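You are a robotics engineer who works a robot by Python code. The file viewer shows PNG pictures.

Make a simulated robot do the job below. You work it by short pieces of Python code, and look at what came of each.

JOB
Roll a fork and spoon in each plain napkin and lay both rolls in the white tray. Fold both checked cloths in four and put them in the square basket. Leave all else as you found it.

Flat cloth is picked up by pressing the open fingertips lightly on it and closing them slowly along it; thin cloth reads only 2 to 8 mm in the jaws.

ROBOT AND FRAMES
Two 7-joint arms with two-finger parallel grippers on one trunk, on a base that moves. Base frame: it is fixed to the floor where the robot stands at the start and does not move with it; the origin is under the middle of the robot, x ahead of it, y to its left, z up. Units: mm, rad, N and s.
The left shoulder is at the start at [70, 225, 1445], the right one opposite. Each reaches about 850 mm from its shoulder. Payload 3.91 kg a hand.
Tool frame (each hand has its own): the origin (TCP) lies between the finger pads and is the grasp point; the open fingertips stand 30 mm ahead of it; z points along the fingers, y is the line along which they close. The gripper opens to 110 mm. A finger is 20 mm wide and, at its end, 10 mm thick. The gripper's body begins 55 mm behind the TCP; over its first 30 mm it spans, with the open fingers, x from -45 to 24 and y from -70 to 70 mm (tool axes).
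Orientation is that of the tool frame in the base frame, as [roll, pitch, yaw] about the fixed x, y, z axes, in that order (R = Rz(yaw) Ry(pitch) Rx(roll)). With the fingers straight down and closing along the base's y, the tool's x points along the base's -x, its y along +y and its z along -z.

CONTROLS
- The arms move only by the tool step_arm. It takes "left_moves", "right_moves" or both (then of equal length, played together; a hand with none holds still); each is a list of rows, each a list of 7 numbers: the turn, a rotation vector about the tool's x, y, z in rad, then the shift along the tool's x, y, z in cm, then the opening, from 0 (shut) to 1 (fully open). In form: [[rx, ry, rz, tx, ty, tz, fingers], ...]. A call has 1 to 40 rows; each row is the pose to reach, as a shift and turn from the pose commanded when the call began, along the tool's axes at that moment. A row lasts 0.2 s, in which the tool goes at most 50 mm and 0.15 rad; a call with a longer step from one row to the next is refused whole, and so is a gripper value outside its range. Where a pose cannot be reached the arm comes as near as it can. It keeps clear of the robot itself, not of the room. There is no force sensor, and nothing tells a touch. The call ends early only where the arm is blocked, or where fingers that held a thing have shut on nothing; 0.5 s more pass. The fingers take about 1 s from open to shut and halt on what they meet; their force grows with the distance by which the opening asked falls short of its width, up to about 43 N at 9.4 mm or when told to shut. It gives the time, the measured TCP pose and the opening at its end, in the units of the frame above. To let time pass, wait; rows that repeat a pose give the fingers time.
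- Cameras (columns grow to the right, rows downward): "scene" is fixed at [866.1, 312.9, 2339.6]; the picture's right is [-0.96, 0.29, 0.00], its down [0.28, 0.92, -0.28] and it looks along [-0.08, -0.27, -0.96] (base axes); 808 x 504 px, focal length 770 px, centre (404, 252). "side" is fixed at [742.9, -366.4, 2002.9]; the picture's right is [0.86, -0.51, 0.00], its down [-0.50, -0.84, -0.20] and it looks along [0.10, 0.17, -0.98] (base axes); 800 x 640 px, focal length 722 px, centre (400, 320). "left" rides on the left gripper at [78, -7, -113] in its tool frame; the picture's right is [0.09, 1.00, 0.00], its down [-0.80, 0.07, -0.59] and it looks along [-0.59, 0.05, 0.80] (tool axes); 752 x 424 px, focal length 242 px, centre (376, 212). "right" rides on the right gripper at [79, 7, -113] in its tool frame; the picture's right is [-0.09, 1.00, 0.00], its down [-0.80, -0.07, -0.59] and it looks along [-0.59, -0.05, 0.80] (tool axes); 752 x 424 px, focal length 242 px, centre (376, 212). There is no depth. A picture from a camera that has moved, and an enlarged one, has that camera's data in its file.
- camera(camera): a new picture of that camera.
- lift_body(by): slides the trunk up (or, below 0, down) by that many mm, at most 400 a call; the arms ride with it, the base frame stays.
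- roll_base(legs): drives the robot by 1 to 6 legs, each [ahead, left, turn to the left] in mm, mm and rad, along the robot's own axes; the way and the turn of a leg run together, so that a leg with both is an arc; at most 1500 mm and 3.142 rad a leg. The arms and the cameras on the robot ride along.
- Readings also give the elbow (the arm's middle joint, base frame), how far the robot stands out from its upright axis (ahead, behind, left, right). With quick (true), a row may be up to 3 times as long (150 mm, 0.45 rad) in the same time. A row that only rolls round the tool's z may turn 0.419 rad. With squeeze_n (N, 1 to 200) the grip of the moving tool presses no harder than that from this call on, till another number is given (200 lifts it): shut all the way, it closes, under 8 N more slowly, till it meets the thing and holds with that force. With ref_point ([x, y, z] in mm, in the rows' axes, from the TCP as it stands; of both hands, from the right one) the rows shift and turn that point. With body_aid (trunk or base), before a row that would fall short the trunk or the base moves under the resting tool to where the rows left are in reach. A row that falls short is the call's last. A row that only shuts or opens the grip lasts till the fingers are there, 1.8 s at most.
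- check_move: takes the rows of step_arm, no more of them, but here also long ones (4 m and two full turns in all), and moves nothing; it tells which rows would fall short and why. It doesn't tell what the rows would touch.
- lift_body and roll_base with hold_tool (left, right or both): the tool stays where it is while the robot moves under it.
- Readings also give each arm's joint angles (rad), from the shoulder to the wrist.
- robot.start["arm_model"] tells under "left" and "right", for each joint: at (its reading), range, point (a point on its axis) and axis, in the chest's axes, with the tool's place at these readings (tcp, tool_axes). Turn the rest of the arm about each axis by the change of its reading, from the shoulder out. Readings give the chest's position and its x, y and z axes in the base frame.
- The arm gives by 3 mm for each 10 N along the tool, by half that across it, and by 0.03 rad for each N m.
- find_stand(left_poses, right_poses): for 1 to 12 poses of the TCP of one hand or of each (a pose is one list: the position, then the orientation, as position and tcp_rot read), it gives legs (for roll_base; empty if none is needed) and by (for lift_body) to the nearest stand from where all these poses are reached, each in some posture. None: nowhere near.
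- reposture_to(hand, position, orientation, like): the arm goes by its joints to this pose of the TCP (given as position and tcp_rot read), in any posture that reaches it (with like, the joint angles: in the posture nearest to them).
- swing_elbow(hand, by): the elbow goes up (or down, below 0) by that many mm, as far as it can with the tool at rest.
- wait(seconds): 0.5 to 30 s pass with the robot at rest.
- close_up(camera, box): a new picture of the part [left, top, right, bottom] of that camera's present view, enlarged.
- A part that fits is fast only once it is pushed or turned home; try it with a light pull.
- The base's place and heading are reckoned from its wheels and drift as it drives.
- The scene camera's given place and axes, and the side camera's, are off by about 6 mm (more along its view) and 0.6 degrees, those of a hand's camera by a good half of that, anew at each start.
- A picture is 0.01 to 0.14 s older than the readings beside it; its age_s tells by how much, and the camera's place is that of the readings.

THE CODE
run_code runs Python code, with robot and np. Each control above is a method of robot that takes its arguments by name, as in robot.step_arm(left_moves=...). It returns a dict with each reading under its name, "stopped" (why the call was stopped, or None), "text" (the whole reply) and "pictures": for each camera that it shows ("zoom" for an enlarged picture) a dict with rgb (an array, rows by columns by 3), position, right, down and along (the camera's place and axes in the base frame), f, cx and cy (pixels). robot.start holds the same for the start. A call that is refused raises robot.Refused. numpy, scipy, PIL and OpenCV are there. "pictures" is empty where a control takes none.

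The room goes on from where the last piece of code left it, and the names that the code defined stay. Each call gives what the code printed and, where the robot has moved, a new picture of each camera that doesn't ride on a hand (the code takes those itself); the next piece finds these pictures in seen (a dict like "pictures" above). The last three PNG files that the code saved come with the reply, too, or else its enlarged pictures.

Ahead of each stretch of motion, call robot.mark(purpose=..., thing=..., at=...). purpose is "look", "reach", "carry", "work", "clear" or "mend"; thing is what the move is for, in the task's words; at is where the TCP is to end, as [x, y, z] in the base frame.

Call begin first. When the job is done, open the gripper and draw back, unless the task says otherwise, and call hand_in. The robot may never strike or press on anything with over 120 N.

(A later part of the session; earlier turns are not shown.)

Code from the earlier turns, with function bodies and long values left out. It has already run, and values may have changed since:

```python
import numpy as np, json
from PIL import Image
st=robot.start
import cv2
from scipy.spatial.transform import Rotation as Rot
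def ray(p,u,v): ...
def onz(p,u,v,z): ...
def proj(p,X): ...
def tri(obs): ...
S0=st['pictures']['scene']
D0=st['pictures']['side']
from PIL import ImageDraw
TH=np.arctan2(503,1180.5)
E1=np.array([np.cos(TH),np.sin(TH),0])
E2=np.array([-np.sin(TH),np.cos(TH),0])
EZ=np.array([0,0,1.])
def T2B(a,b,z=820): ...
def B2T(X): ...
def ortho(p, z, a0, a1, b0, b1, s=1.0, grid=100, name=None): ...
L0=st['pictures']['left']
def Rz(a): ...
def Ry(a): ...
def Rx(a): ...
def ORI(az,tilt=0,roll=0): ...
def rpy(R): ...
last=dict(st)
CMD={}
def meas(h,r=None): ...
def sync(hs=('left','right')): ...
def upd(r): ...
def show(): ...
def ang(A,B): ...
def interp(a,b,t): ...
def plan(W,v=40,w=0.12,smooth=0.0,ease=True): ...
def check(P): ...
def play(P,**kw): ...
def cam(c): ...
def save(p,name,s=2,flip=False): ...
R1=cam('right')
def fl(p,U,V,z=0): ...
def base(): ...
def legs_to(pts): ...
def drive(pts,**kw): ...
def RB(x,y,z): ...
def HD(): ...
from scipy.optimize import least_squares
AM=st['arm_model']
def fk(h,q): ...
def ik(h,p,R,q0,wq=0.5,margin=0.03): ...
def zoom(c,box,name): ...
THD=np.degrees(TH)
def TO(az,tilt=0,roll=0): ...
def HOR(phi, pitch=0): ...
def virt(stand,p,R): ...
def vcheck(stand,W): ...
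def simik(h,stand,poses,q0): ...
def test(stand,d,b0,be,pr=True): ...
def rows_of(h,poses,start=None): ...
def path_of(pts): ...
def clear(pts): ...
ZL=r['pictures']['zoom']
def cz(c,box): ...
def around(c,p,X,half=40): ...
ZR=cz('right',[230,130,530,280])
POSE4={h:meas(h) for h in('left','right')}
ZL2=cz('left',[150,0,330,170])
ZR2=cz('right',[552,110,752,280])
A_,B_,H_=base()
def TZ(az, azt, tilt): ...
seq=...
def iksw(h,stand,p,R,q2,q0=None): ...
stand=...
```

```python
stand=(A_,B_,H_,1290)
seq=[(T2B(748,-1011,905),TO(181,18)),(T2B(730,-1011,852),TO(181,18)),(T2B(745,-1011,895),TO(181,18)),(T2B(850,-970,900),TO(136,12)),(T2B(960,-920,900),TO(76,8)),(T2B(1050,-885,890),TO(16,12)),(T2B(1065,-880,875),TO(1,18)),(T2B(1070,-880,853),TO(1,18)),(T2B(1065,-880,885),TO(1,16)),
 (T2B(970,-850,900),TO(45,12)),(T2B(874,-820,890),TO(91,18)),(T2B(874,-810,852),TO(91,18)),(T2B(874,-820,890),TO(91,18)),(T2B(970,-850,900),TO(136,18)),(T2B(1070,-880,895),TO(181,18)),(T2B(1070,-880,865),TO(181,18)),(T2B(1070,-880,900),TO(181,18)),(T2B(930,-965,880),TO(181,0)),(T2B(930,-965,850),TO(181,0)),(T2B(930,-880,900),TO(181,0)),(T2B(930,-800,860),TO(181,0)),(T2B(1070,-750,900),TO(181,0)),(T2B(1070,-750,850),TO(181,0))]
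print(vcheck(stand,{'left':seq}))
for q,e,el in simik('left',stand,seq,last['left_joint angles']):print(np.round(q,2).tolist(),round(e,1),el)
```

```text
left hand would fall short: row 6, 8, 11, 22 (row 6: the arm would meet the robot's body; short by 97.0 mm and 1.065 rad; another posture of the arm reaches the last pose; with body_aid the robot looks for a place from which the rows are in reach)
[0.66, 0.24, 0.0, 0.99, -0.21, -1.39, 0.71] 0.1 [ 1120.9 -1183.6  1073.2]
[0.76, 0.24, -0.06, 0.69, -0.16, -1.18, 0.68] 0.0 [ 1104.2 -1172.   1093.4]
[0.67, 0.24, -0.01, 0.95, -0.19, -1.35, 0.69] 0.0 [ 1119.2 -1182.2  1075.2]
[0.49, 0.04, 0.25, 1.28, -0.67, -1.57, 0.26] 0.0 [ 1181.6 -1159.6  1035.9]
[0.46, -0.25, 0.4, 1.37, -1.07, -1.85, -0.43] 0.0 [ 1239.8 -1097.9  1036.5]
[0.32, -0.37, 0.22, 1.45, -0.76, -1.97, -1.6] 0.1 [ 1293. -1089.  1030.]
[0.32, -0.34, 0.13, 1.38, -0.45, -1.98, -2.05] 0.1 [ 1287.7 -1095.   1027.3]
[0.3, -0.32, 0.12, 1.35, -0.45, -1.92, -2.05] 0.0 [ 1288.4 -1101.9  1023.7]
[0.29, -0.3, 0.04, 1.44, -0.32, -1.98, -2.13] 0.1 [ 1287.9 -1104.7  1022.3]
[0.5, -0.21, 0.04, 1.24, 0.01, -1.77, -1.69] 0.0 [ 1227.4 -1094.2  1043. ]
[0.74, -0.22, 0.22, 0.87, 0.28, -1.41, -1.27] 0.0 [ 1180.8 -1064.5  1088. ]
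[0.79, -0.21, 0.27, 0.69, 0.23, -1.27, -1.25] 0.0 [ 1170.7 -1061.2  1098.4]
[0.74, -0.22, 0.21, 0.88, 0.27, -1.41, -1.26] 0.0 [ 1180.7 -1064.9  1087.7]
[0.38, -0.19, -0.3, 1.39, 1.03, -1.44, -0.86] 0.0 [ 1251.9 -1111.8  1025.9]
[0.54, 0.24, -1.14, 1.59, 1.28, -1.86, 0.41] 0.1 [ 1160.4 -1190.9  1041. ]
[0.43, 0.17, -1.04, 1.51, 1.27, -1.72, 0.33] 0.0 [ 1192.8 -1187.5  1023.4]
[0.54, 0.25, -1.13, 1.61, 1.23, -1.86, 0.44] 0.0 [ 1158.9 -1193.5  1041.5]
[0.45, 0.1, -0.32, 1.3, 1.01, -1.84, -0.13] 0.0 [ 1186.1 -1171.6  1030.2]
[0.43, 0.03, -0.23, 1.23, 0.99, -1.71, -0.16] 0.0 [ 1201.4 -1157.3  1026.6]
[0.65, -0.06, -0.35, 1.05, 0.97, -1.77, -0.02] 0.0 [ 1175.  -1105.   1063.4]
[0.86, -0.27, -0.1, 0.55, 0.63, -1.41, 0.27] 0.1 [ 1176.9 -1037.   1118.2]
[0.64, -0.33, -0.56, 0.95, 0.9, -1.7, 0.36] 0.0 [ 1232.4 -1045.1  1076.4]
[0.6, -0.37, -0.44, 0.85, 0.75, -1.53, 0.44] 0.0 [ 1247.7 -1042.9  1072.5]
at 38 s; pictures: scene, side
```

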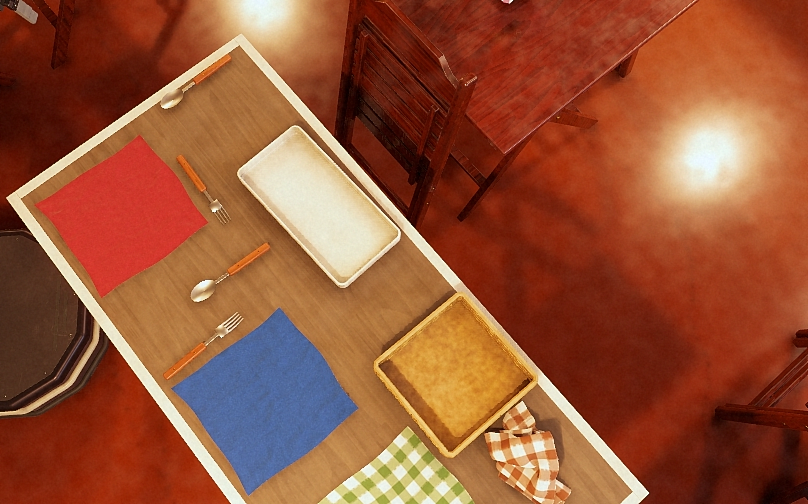

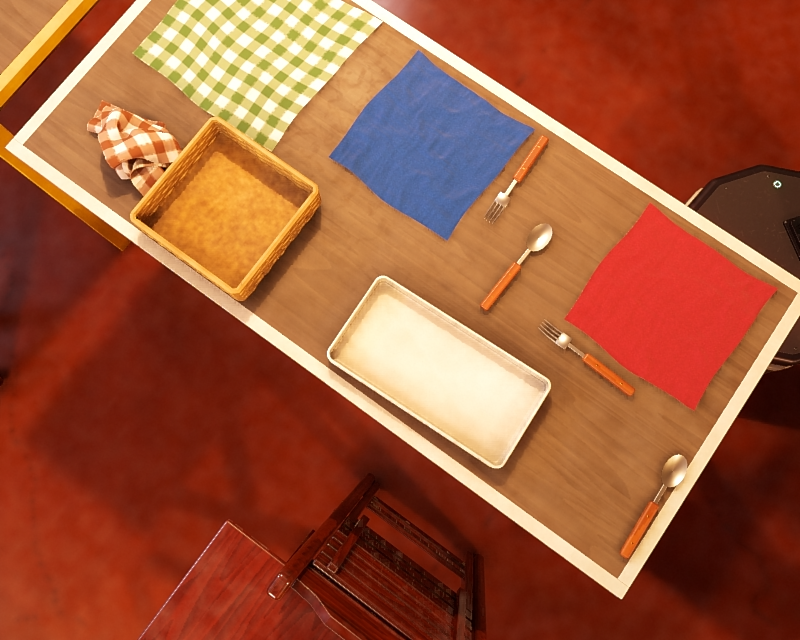

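```python
def lift(by,**kw):
    r=upd(robot.lift_body(by=float(by),**kw));sync();return r
def go(W,v=40,w=0.12,smooth=0.7,ease=True,chk=True,**kw):
    P=plan(W,v,w,smooth,ease)
    if chk:
        n=len(next(iter(P.values())));idx=list(range(n)) if n<=40 else [int(round(x)) for x in np.linspace(0,n-1,40)]
        r=robot.check_move(**{h+'_moves':rows_of(h,[P[h][i] for i in idx]) for h in P})
        if 'every row is in reach' not in r['text']:
            print('NOT MOVED',n,'rows:',r['text']);raise RuntimeError('out of reach')
    return play(P,**kw)
robot.mark(purpose='reach',thing='spoon',at=T2B(730,-1011,852).tolist())
go({'left':[(T2B(752,-1011,915+155),TO(181,18),0.4)]})
L5=cam('left');P5=meas('left');ZL5=cz('left',[200,60,520,240])
lift(-155);show()
L6=cam('left');P6=meas('left');ZL6=cz('left',[200,30,560,233])
save(ZL5,'z1.png',2);save(ZL6,'z2.png',2);save(L6,'l.png',2)
```

```text
left pos [1087.9 -633.9  916.7] cmd-err [0. 0. 0.] z [-0.28, -0.13, -0.95] w 43.8 q [0.632, 0.243, 0.007, 1.084, -0.276, -1.442, 0.785] elb [1499.0, -656.0, 1067.0]
right pos [1508.5   30.7  946.6] cmd-err [0. 0. 0.] z [0.01, 0.21, -0.98] w 110.0 q [-0.129, 0.168, 0.274, 2.11, 0.009, -1.939, 1.136] elb [1820.0, -134.0, 995.0]
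t 42.9 base [1810.4, -412.8, 2.939] chest [1808.4, -417.4, 1289.9] out [700.0, 260.0, 410.0, 410.0] stopped None
at 43 s; pictures: scene, side, z1.png, z2.png, l.png
```

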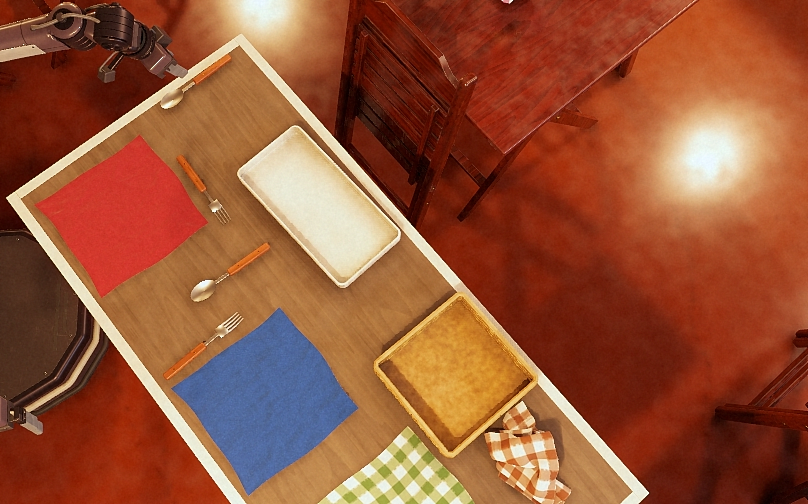

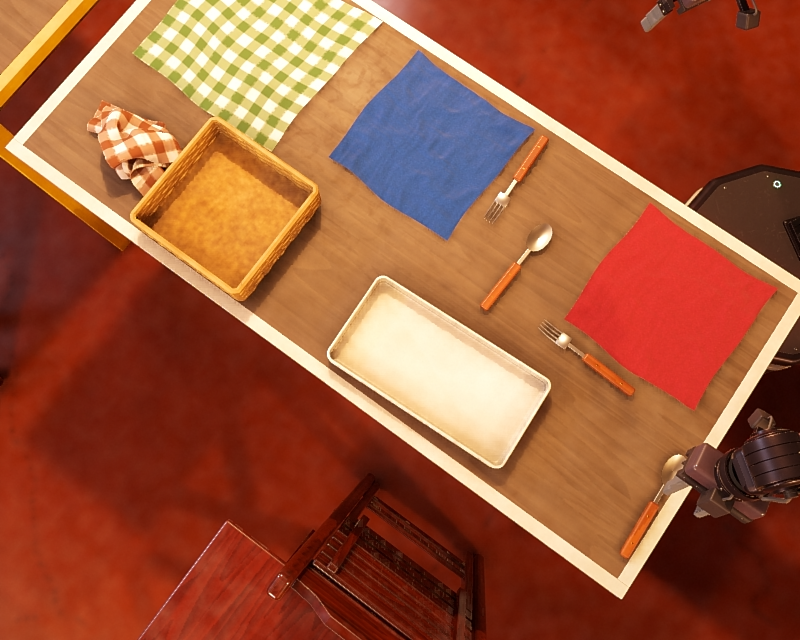

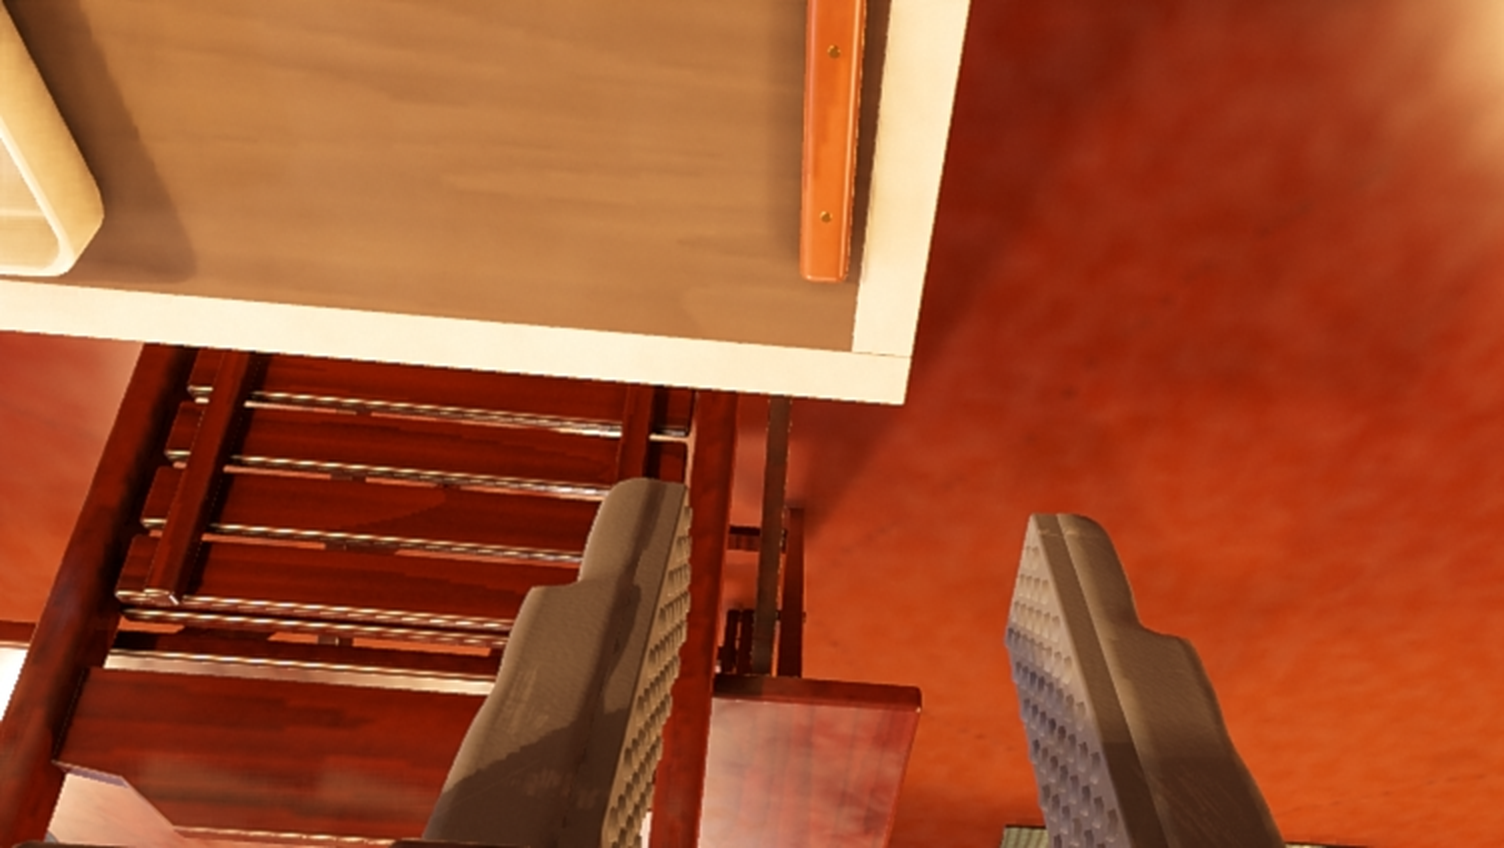

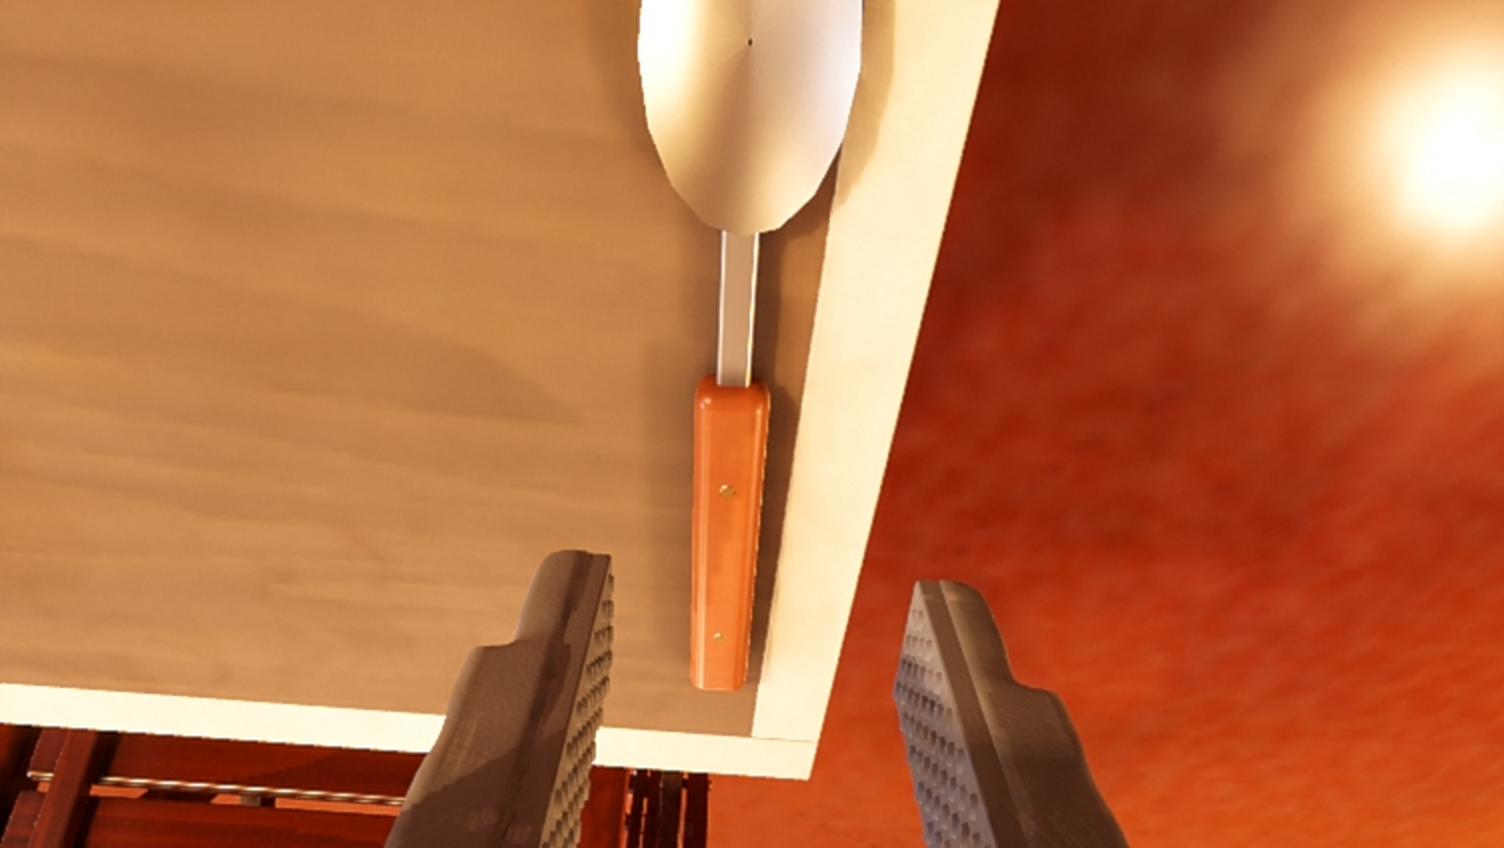

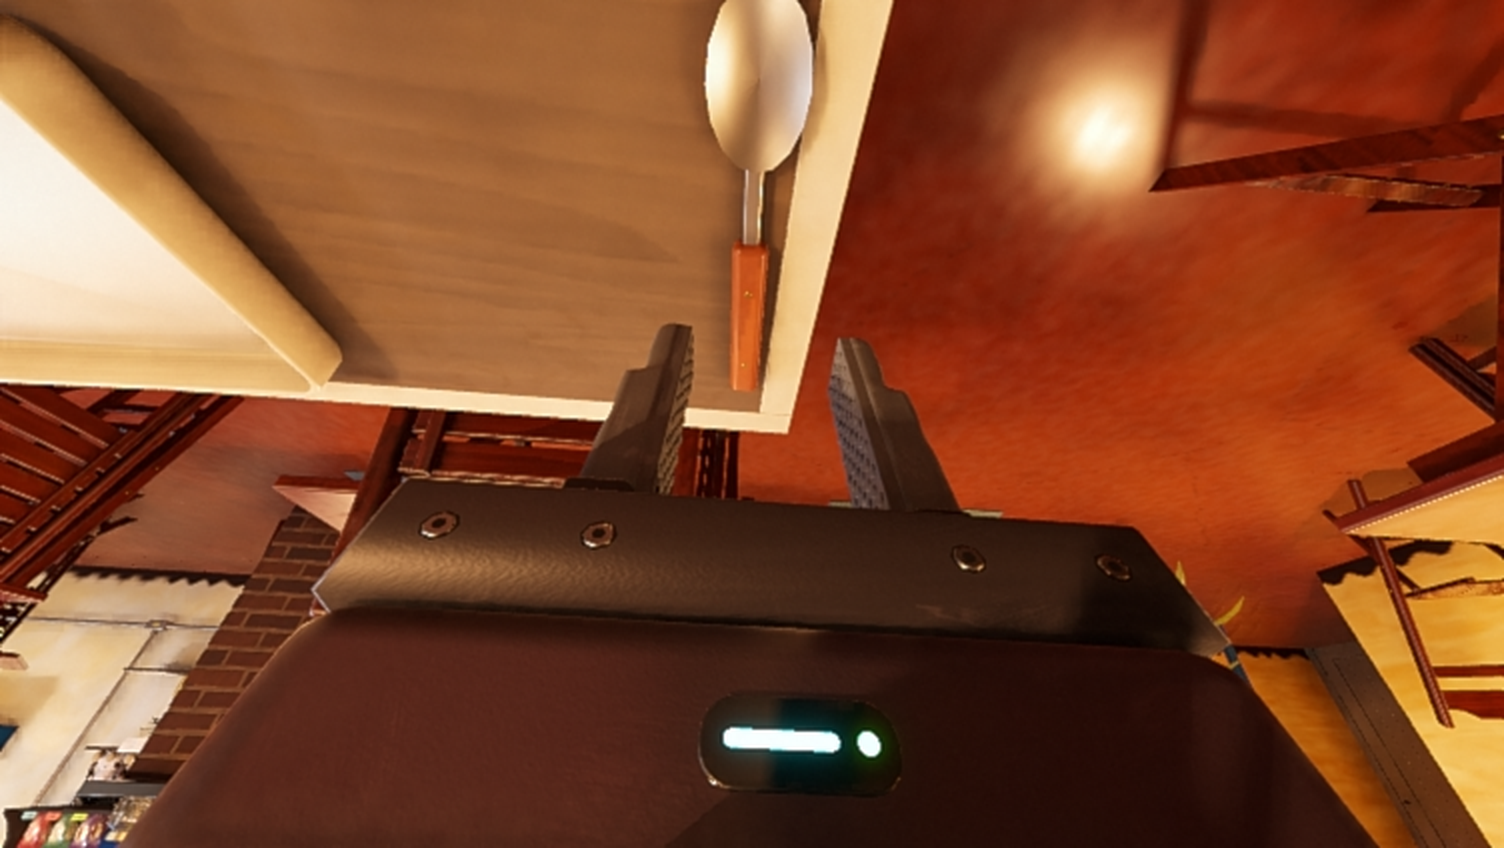

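```python
feat={'FRo':(579,-1022),'FRi':(601,-1000),'NRo':(1190,-1022),'FLo':(579,258),'r1':(896,-962),'r2':(900,-708),'r3':(1156,-714),'r4':(1153,-968),'b1':(895,-468),'b2':(899,-213),'b3':(1158,-219),'b4':(1153,-476),'g1':(849,-126),'g2':(1168,-133),'g3':(849,196)}
FO=[];tiles=[]
for c,p in(('side',D0),('scene',S0)):
    for k,(a,b) in feat.items():
        X=T2B(a,b,820);u,v=proj(p,X);H,W=p['rgb'].shape[:2]
        if not(3<u<W-3 and 3<v<H-3):continue
        z=around(c,p,X,50);uv=proj(z,X)
        im=cv2.GaussianBlur(z['rgb'].astype('f4'),(0,0),1.2)
        g=np.array(uv-0.5,'f8')
        for it in range(6):
            x0,y0=int(round(g[0])),int(round(g[1]));rr=26 if it<2 else 16
            gx=cv2.Sobel(im,-1,1,0);gy=cv2.Sobel(im,-1,0,1)
            ys,xs=np.mgrid[max(0,y0-rr):min(im.shape[0],y0+rr+1),max(0,x0-rr):min(im.shape[1],x0+rr+1)]
            Gx=gx[ys,xs];Gy=gy[ys,xs];wgt=(np.hypot(xs-g[0],ys-g[1])<rr)*(np.hypot(xs-g[0],ys-g[1])>3)
            a11=(Gx*Gx).sum(-1)*wgt;a12=(Gx*Gy).sum(-1)*wgt;a22=(Gy*Gy).sum(-1)*wgt
            g=np.linalg.solve([[a11.sum(),a12.sum()],[a12.sum(),a22.sum()]],[(a11*xs+a12*ys).sum(),(a12*xs+a22*ys).sum()])
        g=g+.5;FO.append((c,k,z,g))
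        I=Image.fromarray(z['rgb']).crop((int(g[0])-40,int(g[1])-40,int(g[0])+40,int(g[1])+40)).resize((200,200));d=ImageDraw.Draw(I)
        cx=(g[0]-int(g[0])+40)*2.5;cy=(g[1]-int(g[1])+40)*2.5;d.ellipse((cx-3,cy-3,cx+3,cy+3),outline=(0,255,255));d.text((2,2),c+k,fill=(0,255,255));tiles.append(I)
M=Image.new('RGB',(1400,800))
for i,t in enumerate(tiles):M.paste(t,(i%7*200,i//7*200))
M.save('m.png')
```

```text
at 43 s; pictures: m.png
```

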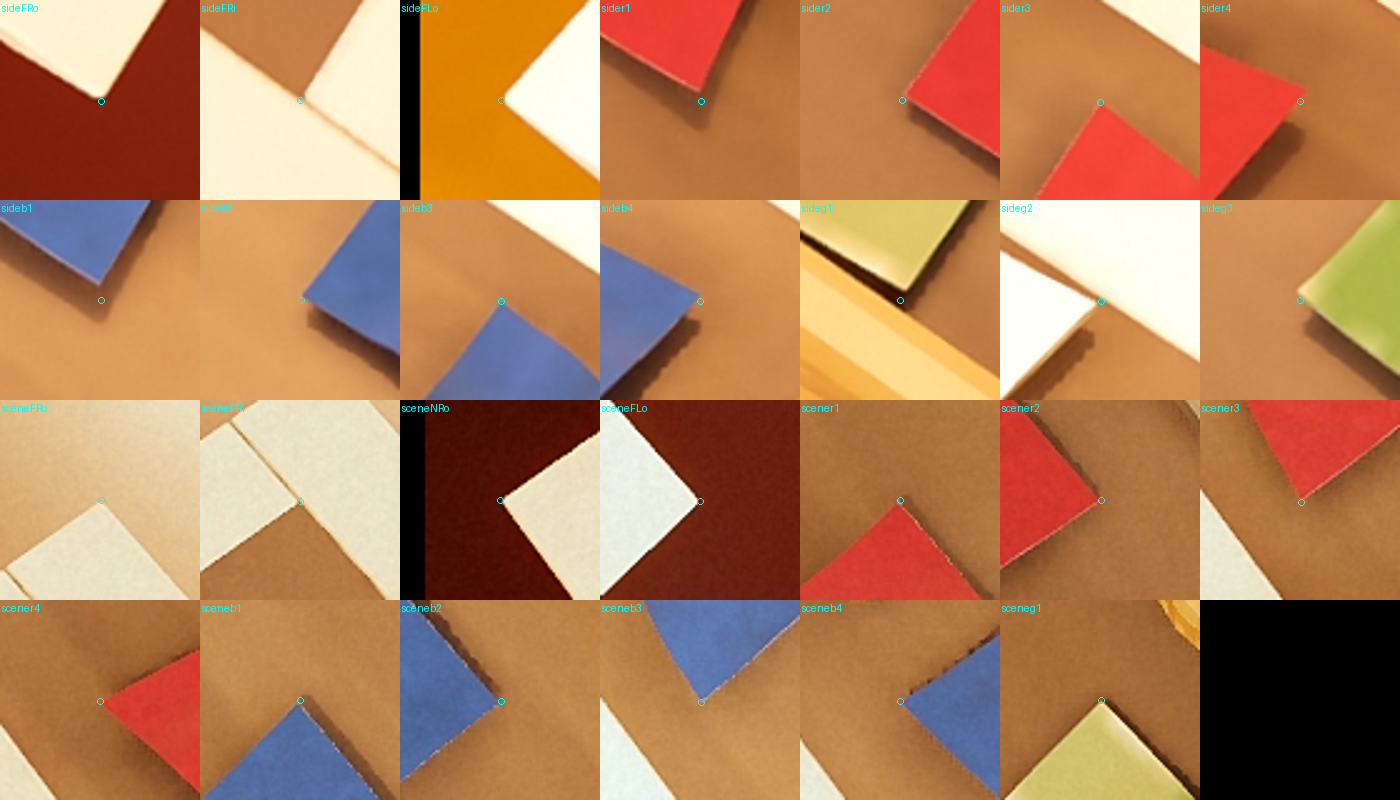

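```python
adj={'r1':(0,-4),'r4':(2,-3),'b1':(-.5,-6),'g1':(2,-4),'b4':(-1,-2),'g3':(-1,-3),'b2':(1,-1.5),'FRi':(1.5,-1.5),'r2':(1.5,-1),'FRo':(0,-1),'FLo':(1,-1)}
OBS=[] # cam, pic, odom set, name, uv, sigma(px)
for c,k,z,g in FO: OBS.append((c,z,0,k,g+(np.array(adj.get(k,(0,0))) if c=='side' else 0),1.5))
def add(c,z,s,d,sig,sc=2):
    for k,uv in d.items():OBS.append((c,z,s,k,np.array(uv,float)/sc,sig))
add('left',ZL2,1,{'FRo':(566,789),'FRi':(515,720),'rv1':(514,490),'rv2':(487,606),'bowl':(584,234)},1.2)
add('left',ZL5,1,{'FRo':(904,405),'FRi':(852,351),'rv1':(834,51),'rv2':(825,217)},1.2)
add('left',ZL6,1,{'FRo':(810,780),'FRi':(752,737),'rv1':(727,492),'rv2':(719,636),'bowl':(750,42)},1.5)
add('right',ZR2,1,{'b3':(636,208),'g2':(602,358),'g3':(1313,529)},1.5)
add('left',L0,0,{'FLo':(1036,295)},1.0)
add('right',R1,0,{'FRo':(1504-387,848-715)},1.5)
TIP=[('left',ZL,POSE4['left'],110,[((10,-1),(306,189)),((-10,-1),(326,327)),((10,1),(1210,267)),((-10,1),(1167,392))]),
('right',ZR,POSE4['right'],110,[((10,-1),(296,260)),((-10,-1),(338,385)),((10,1),(1171,192)),((-10,1),(1150,325))]),
('left',ZL5,P5,44,[((10,-1),(686,486)),((10,1),(1032,515)),((-10,1),(1006,640))])]
def corr(p,x):
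    M=np.c_[p['right'],p['down'],p['along']];U,_,Vt=np.linalg.svd(M);M=U@Vt
    q=dict(p);q['position']=np.array(p['position'])+M@x[:3];M2=M@Rot.from_rotvec(np.radians(x[3:6])).as_matrix()
    q['right'],q['down'],q['along']=M2.T;q['f']=p['f']*(1+x[6]/100);return q
names=list(feat)+['rv1','rv2','bowl'];cams=['side','scene','left','right']
init={**{k:v for k,v in feat.items()},'rv1':(707,-989),'rv2':(657,-990),'bowl':(793,-987)}
C0=T2B(1000,-600,0)
def unpack(x):
    cc={c:x[7*i:7*i+7] for i,c in enumerate(cams)};od=x[28:31];zt=x[31];dz=x[32:35];pts={}
    for i,k in enumerate(names):
        z=zt+(0 if k[0] in'FN' else dz[1] if k[:2]=='rv' else dz[2] if k=='bowl' else dz[0])
        pts[k]=T2B(x[35+2*i],x[36+2*i],z)
    return cc,od,zt,pts
def res(x,v=False):
    cc,od,zt,pts=unpack(x);r=[]
    for c,z,s,k,uv,sig in OBS:
        X=pts[k]
        if s:X=C0+Rz(od[2])@(X-C0)+np.r_[od[:2],0]
        e=(proj(corr(z,cc[c]),X)-uv);r+=list(e/sig)
        if v and np.abs(e).max()>1.5:print(c,k,e)
    for c,z,(p,R),w,L in TIP:
        for (xx,sg),uv in L:
            e=proj(corr(z,cc[c]),p+R@np.array([xx,sg*w/2,30]))-np.array(uv)/2;r+=list(e/1.5)
            if v:print('tip',c,e)
    for c in cams:
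        s=np.array([6,6,18,.6,.6,.6,.5]) if c[0]=='s' else np.array([3.5,3.5,8,.35,.35,.35,.5]);r+=list(cc[c]/s)
    r+=[(x[32]-3)/1.5,(x[33]-12)/4,(x[34]-3)/4]
    return np.array(r)
x0=np.r_[np.zeros(31),820,3,12,3,np.ravel([init[k] for k in names])]
sol=least_squares(res,x0);x=sol.x;cc,od,zt,pts=unpack(x);res(x,True)
np.set_printoptions(precision=2)
cov=np.linalg.inv(sol.jac.T@sol.jac)
print('cost',sol.cost,'zt',zt,'+-',np.sqrt(cov[31,31]),'dz',x[32:35],'od',od);print(cc)
np.set_printoptions(precision=1)
for k in names:print(k,B2T(pts[k]))
```

```text
scene r2 [-0.4 -1.6]
tip left [ 0.9 -0.5]
tip left [0.5 2.9]
tip left [ 1.5 -2.1]
tip left [-1.1  2.9]
tip right [-0.  -1.5]
tip right [0.7 1.4]
tip right [-0.6 -1.7]
tip right [0.2 2. ]
tip left [ 1.7 -1.4]
tip left [-1.6 -1.8]
tip left [-2.2  0.3]
cost 21.18202378948832 zt 796.8771311623233 +- 1.8499813307411284 dz [ 3.51 10.95  1.73] od [-16.51  -0.96   1.04]
{'side': array([ 0.87,  1.67,  0.2 , -0.36,  0.3 , -0.11, -0.02]), 'scene': array([-2.98,  2.28,  8.17,  0.2 , -0.14, -0.43,  0.05]), 'left': array([-1.83, -1.99,  9.61, -0.06, -0.59, -0.28, -0.24]), 'right': array([ 0.49, -0.63,  3.78, -0.14,  0.17, -0.11, -0.03])}
FRo [  578.7 -1043.9   796.9]
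FRi [  600.7 -1022.    796.9]
NRo [ 1199.8 -1041.3   796.9]
FLo [574.5 257.2 796.9]
r1 [ 898.9 -980.5  800.4]
r2 [ 900.8 -719.5  800.4]
r3 [1164.6 -725.9  800.4]
r4 [1162.2 -987.1  800.4]
b1 [ 896.5 -479.5  800.4]
b2 [ 898.7 -219.2  800.4]
b3 [1162.7 -225.1  800.4]
b4 [1159.4 -485.7  800.4]
g1 [ 847.2 -131.7  800.4]
g2 [1171.7 -139.1  800.4]
g3 [848.6 192.1 800.4]
rv1 [  709.2 -1006.3   807.8]
rv2 [  659.  -1007.7   807.8]
bowl [  795.4 -1003.4   798.6]
at 43 s; pictures: none, as the robot has not moved
```

```python
CC={k:v.copy() for k,v in cc.items()};TH0=np.arctan2(503,1180.5);ZT=797.5
def set_frame(th,O_):
    global TH,THD,E1,E2,O
    TH=th;THD=np.degrees(th);E1=np.array([np.cos(th),np.sin(th),0]);E2=np.array([-np.sin(th),np.cos(th),0]);O=np.array(O_,float)
set_frame(TH0+np.radians(od[2]),C0-Rz(od[2])@C0+np.r_[od[:2],0])
def T2B(a,b,z=None): return O+E1*a+E2*b+EZ*(ZT if z is None else z)
def B2T(X): X=np.asarray(X,float)-O;return np.stack([X@E1,X@E2,X[...,2]],-1)
def fix(c,p):
    q=corr(p,CC[c])
    if c in('side','scene'):
        Rr=Rz(np.degrees(TH-TH0));q['position']=O+Rr@q['position']
        for k in('right','down','along'):q[k]=Rr@q[k]
    return q
def cam(c): return fix(c,robot.camera(camera=c)['pictures'][c])
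def cz(c,box): return fix(c,robot.close_up(camera=c,box=[int(x) for x in box])['pictures']['zoom'])
def orth(p,z,a0,a1,b0,b1,s=2.0,grid=50,name=None):
    # seen as the robot sees it: far (small a) at the top, +b to the right
    H=int((a1-a0)*s);W=int((b1-b0)*s)
    aa=a0+(np.arange(H)+.5)/s;bb=b0+(np.arange(W)+.5)/s
    B,A=np.meshgrid(bb,aa);X=O+A[...,None]*E1+B[...,None]*E2+EZ*z
    uv=proj(p,X)-0.5;uv[(X-p['position'])@p['along']<=0]=-10
    I=Image.fromarray(cv2.remap(p['rgb'],uv[...,0].astype('f4'),uv[...,1].astype('f4'),cv2.INTER_CUBIC))
    if grid:
        d=ImageDraw.Draw(I,'RGBA')
        for a in range(int(np.ceil(a0/grid))*grid,int(a1)+1,grid):
            y=(a-a0)*s;d.line([(0,y),(W,y)],fill=(0,255,255,80));d.text((2,y),str(a),fill=(0,255,255,255),font_size=14)
        for b in range(int(np.ceil(b0/grid))*grid,int(b1)+1,grid):
            x=(b-b0)*s;d.line([(x,0),(x,H)],fill=(0,255,255,80));d.text((x+2,2),str(b),fill=(0,255,255,255),font_size=14)
    if name:I.save(name)
    return I
FULL={c:cam(c) for c in('side','scene')}
def region(c,a0,a1,b0,b1,z=None):
    p=fix(c,st['pictures'][c]) if c in('side','scene') else cam(c);z=ZT if z is None else z
    uv=proj(p,np.array([T2B(a,b,z) for a in(a0,a1) for b in(b0,b1)]));H,W=p['rgb'].shape[:2]
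    lo=np.clip(uv.min(0),0,[W-20,H-20]);hi=np.clip(uv.max(0),lo+20,[W,H])
    return cz(c,[lo[0],lo[1],hi[0],hi[1]])
def top(c,a0,a1,b0,b1,z=None,name=None,s=None,grid=50):
    z=ZT+3 if z is None else z;p=region(c,a0,a1,b0,b1,z);s=s or min(1300/(b1-b0),1000/(a1-a0))
    orth(p,z,a0,a1,b0,b1,s,grid,name or c+'_top.png');return p
def tp(p,u,v,z): return B2T(onz(p,u,v,z))
def where():
    for h in('left','right'):
        p,R=meas(h);print(h,'TCP',B2T(p),'tip',B2T(p+30*R[:,2]),'err',np.array([E1,E2,EZ])@(p-CMD[h][0]),'w',last[h+'_gripper_width'],'q',np.round(last[h+'_joint angles'],2).tolist(),'elb',B2T(last[h+'_elbow']))
    print('t',last['time'],'base',np.round(base(),1),'chest z',last['chest position'][2],last['stopped'])
def base():
    x,y,h=last['robot x, y, heading'];t=B2T([x,y,0]);return t[0],t[1],np.degrees(h-TH)
where()
orth(cam('left'),ZT+10,600,860,-1060,-940,4,20,'o1.png')
top('side',820,1210,-1050,-660,ZT+3,'o2.png');top('side',840,900,-920,-680,ZT+10,'o3.png',grid=20)
```

```text
left TCP [  760.4 -1010.9   916.7] tip [  751.  -1011.1   888.2] err [0. 0. 0.] w 43.8 q [0.63, 0.24, 0.01, 1.08, -0.28, -1.44, 0.78] elb [ 1126.6 -1199.1  1067. ]
right TCP [1415.9 -576.2  946.6] tip [1418.6 -570.6  917.3] err [0. 0. 0.] w 110.0 q [-0.13, 0.17, 0.27, 2.11, 0.01, -1.94, 1.14] elb [1632.9 -853.8  995. ]
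t 42.9 base [ 1510.2 -1104.4   144.3] chest z 1289.9 None
at 43 s; pictures: o1.png, o2.png, o3.png
```

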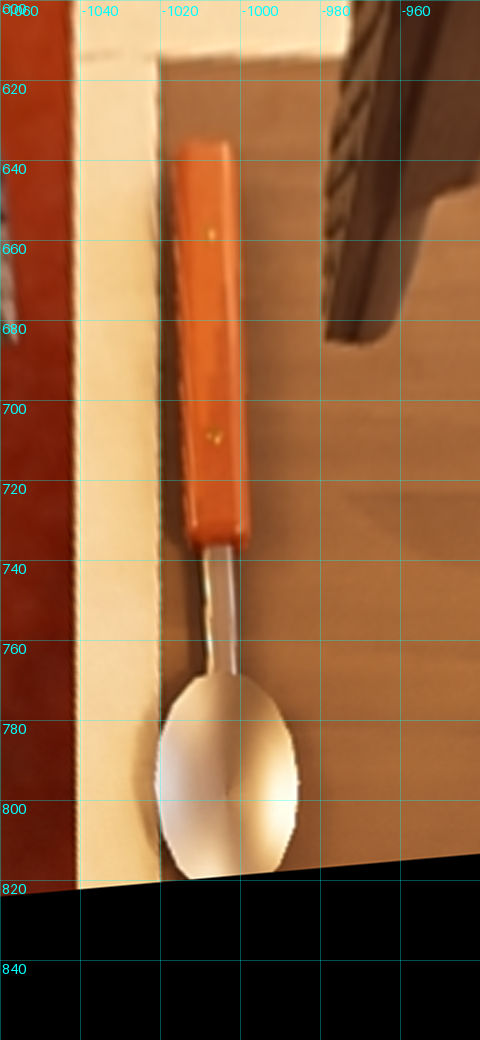

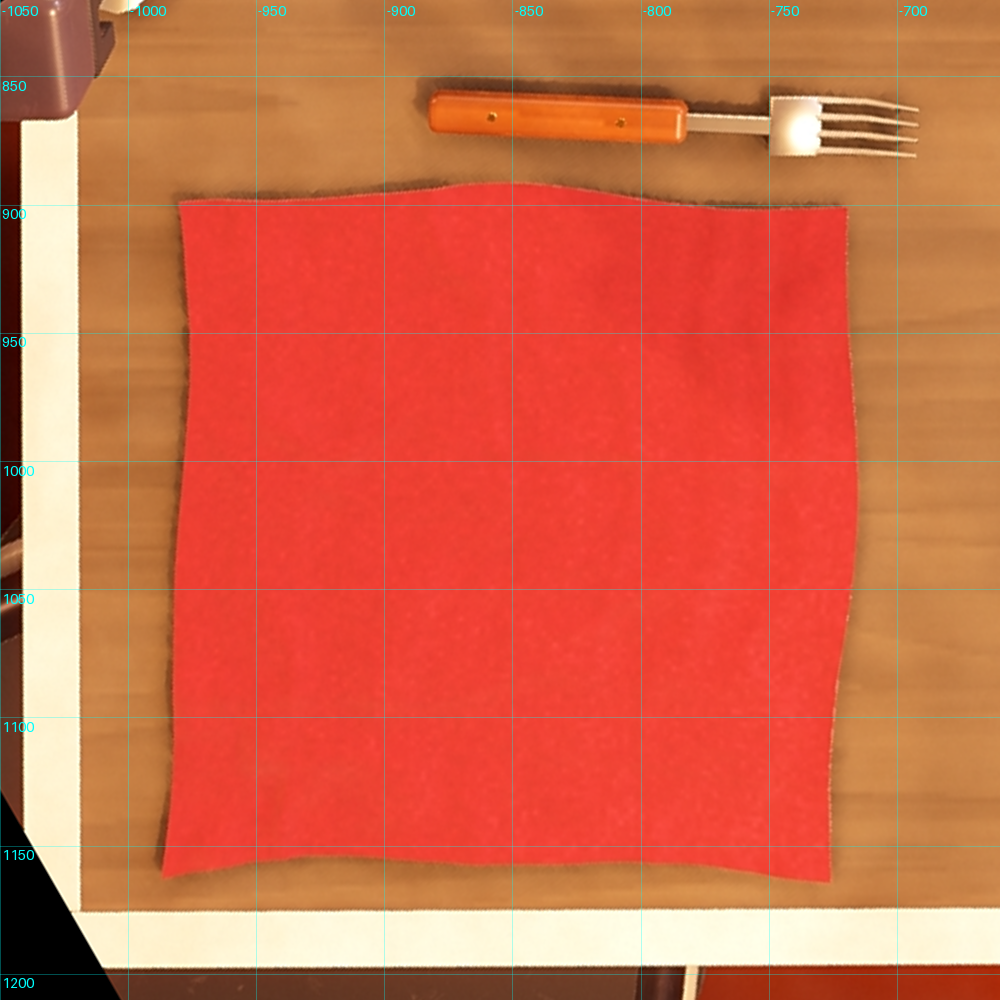

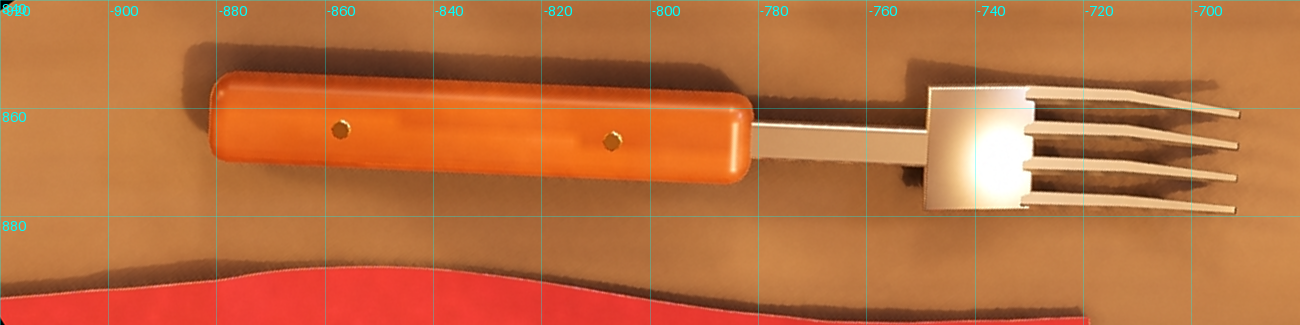

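```python
def tip(a,b,z,R,g=None): return (T2B(a,b,z)-30*R[:,2],R,g)
def grip(g,hs=('left',),**kw):
    P={h:[(CMD[h][0],CMD[h][1],g[h] if isinstance(g,dict) else g)] for h in hs};return play(P,**kw)
Rg=TO(181.7,20)
robot.mark(purpose='reach',thing='spoon',at=tip(723,-1006,ZT+5.5,Rg)[0].tolist())
go({'left':[tip(730,-1006,ZT+30,Rg,0.32),tip(723,-1006,ZT+5.5,Rg,0.32)]},v=[35,15]);where()
grip(0.0,squeeze_n=30);where()
save(cz('left',[250,20,510,240]),'z1.png',1.5)
```

```text
left TCP [  733.6 -1005.7   831.5] tip [  723.4 -1006.    803.3] err [ 0.4 -0.   0.3] w 35.8 q [0.77, 0.24, -0.13, 0.63, -0.16, -1.1, 0.76] elb [ 1104.3 -1180.3  1095. ]
right TCP [1416.1 -576.5  946.1] tip [1418.8 -570.9  916.8] err [ 0.2 -0.3 -0.5] w 110.0 q [-0.13, 0.17, 0.27, 2.11, 0.01, -1.94, 1.14] elb [1632.9 -853.8  995. ]
t 44.1 base [ 1510.2 -1104.4   144.3] chest z 1290.0 None
left TCP [  733.5 -1005.    831.4] tip [  723.3 -1005.2   803.2] err [0.2 0.7 0.2] w 15.0 q [0.77, 0.24, -0.13, 0.63, -0.16, -1.1, 0.76] elb [ 1104.3 -1180.3  1095. ]
right TCP [1415.8 -576.2  945.8] tip [1418.6 -570.6  916.5] err [-0.1  0.  -0.8] w 110.0 q [-0.13, 0.17, 0.27, 2.11, 0.01, -1.94, 1.14] elb [1632.9 -853.8  995. ]
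t 46.1 base [ 1510.1 -1104.3   144.3] chest z 1289.9 None
at 46 s; pictures: scene, side, z1.png
```

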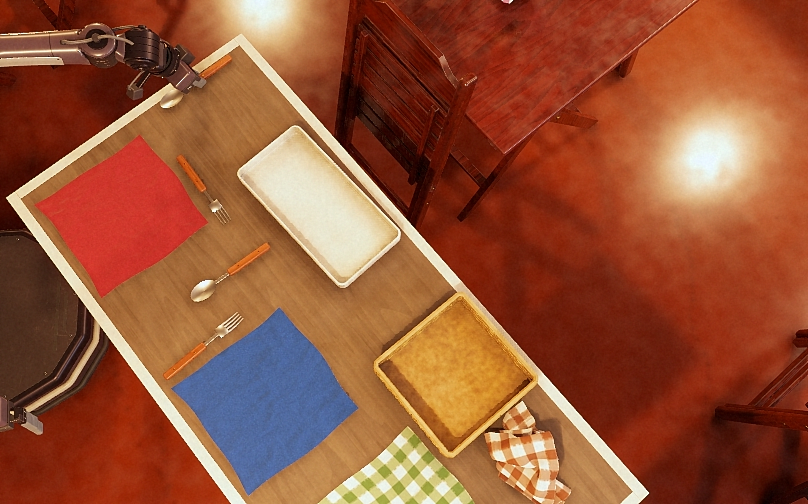

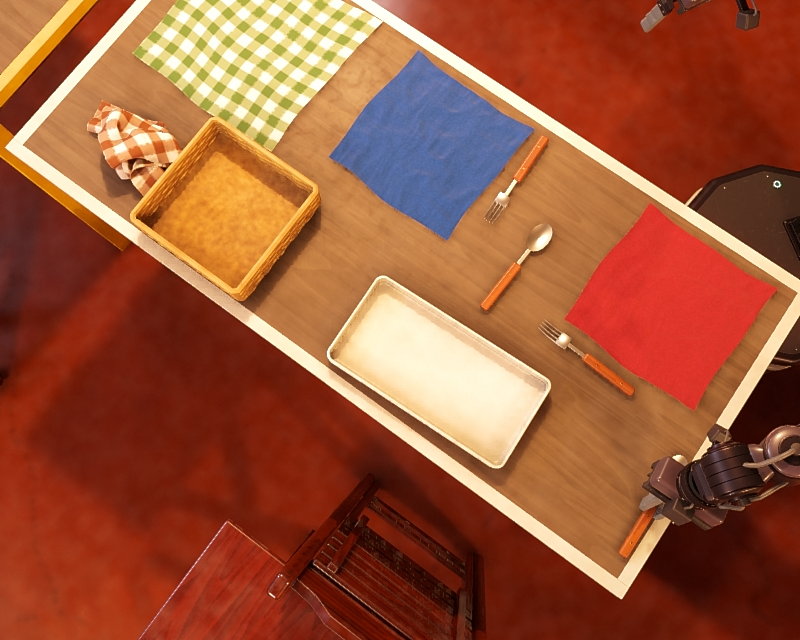

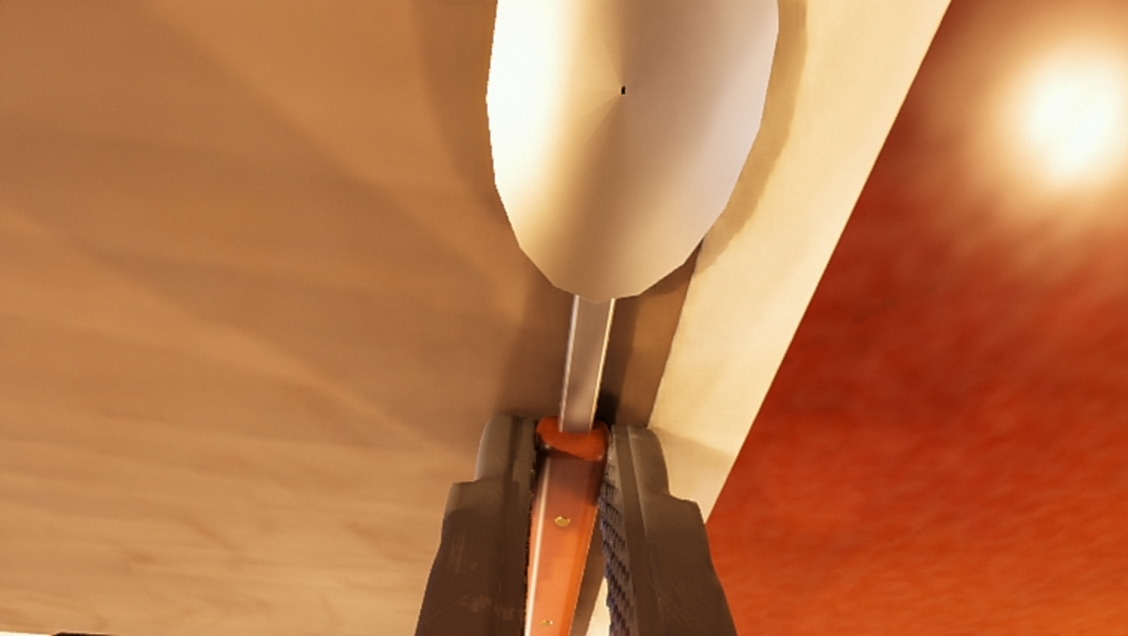

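```python
Rp=TO(0,20);BC=-880
W={'left':[tip(735,-1004,ZT+50,TO(178,20)),tip(830,-970,ZT+60,TO(130,14)),tip(950,-925,ZT+55,TO(70,10)),tip(1060,-888,ZT+35,TO(8,16)),tip(1070,BC,ZT+24,Rp)]}
P=plan(W,40,0.135,0.7);r=check(P)
st_=(*base(),1290)
for q,e,el in simik('left',st_,[(p,R) for p,R,g in P['left'][::3]],last['left_joint angles']):print(np.round(q,2).tolist(),round(e,1),el)
```

```text
26 rows: every row is in reach
[0.75, 0.25, -0.11, 0.71, -0.19, -1.15, 0.76] 0.0 [ 1110.1 -1183.1  1091.2]
[0.61, 0.24, 0.03, 1.0, -0.48, -1.29, 0.63] 0.0 [ 1133.8 -1198.5  1064.4]
[0.57, 0.18, 0.17, 1.09, -0.79, -1.38, 0.45] 0.0 [ 1149.6 -1190.1  1053.8]
[0.57, 0.1, 0.27, 1.11, -1.07, -1.46, 0.29] 0.0 [ 1161.7 -1172.8  1050. ]
[0.59, 0.0, 0.35, 1.09, -1.35, -1.58, 0.14] 0.0 [ 1172.8 -1147.9  1051.7]
[0.59, -0.17, 0.51, 1.11, -1.44, -1.8, -0.22] 0.0 [ 1202.2 -1109.8  1053.6]
[0.59, -0.29, 0.62, 1.12, -1.44, -1.94, -0.63] 0.0 [ 1227.1 -1084.3  1058.2]
[0.52, -0.36, 0.55, 1.17, -1.26, -1.98, -1.12] 0.1 [ 1253.2 -1078.3  1052.9]
[0.49, -0.37, 0.43, 1.12, -1.05, -1.98, -1.57] 0.1 [ 1262.7 -1079.9  1049.1]
at 46 s; pictures: scene, side
```

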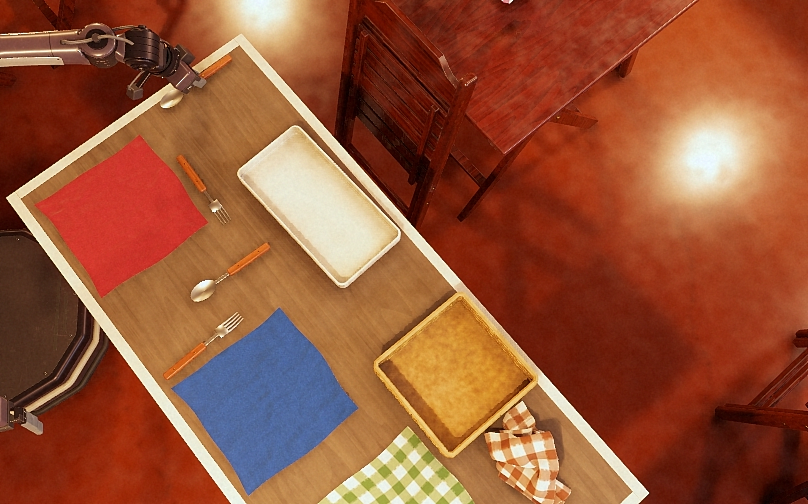

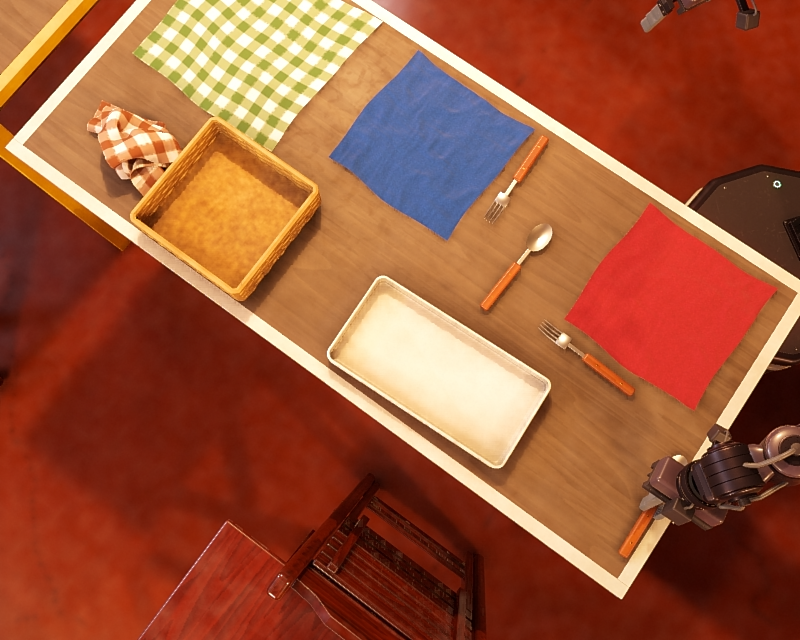

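```python
W['left'][-1]=tip(1069,BC,ZT+22,Rp);W['left'].append(tip(1069,BC,ZT+9,Rp))
robot.mark(purpose='carry',thing='spoon',at=W['left'][-1][0].tolist())
go(W,v=[35,40,40,40,30,12],w=0.135);where()
save(cz('left',[200,0,560,240]),'z1.png',1.5);top('side',870,1210,-1030,-690,ZT+12,'o2.png')
```

```text
left TCP [1060.5 -881.7  835.6] tip [1070.7 -881.7  807.4] err [ 1.8 -1.7  0.9] w 15.0 q [1.28, 0.26, -1.78, 0.98, -1.25, 0.26, -0.23] elb [ 1059.  -1134.8  1201. ]
right TCP [1416.3 -575.5  945.3] tip [1419.1 -569.9  916. ] err [ 0.4  0.7 -1.3] w 110.0 q [-0.13, 0.17, 0.27, 2.11, 0.01, -1.94, 1.13] elb [1632.9 -853.8  995. ]
t 53.9 base [ 1510.2 -1104.4   144.3] chest z 1290.2 None
at 54 s; pictures: scene, side, z1.png, o2.png
```

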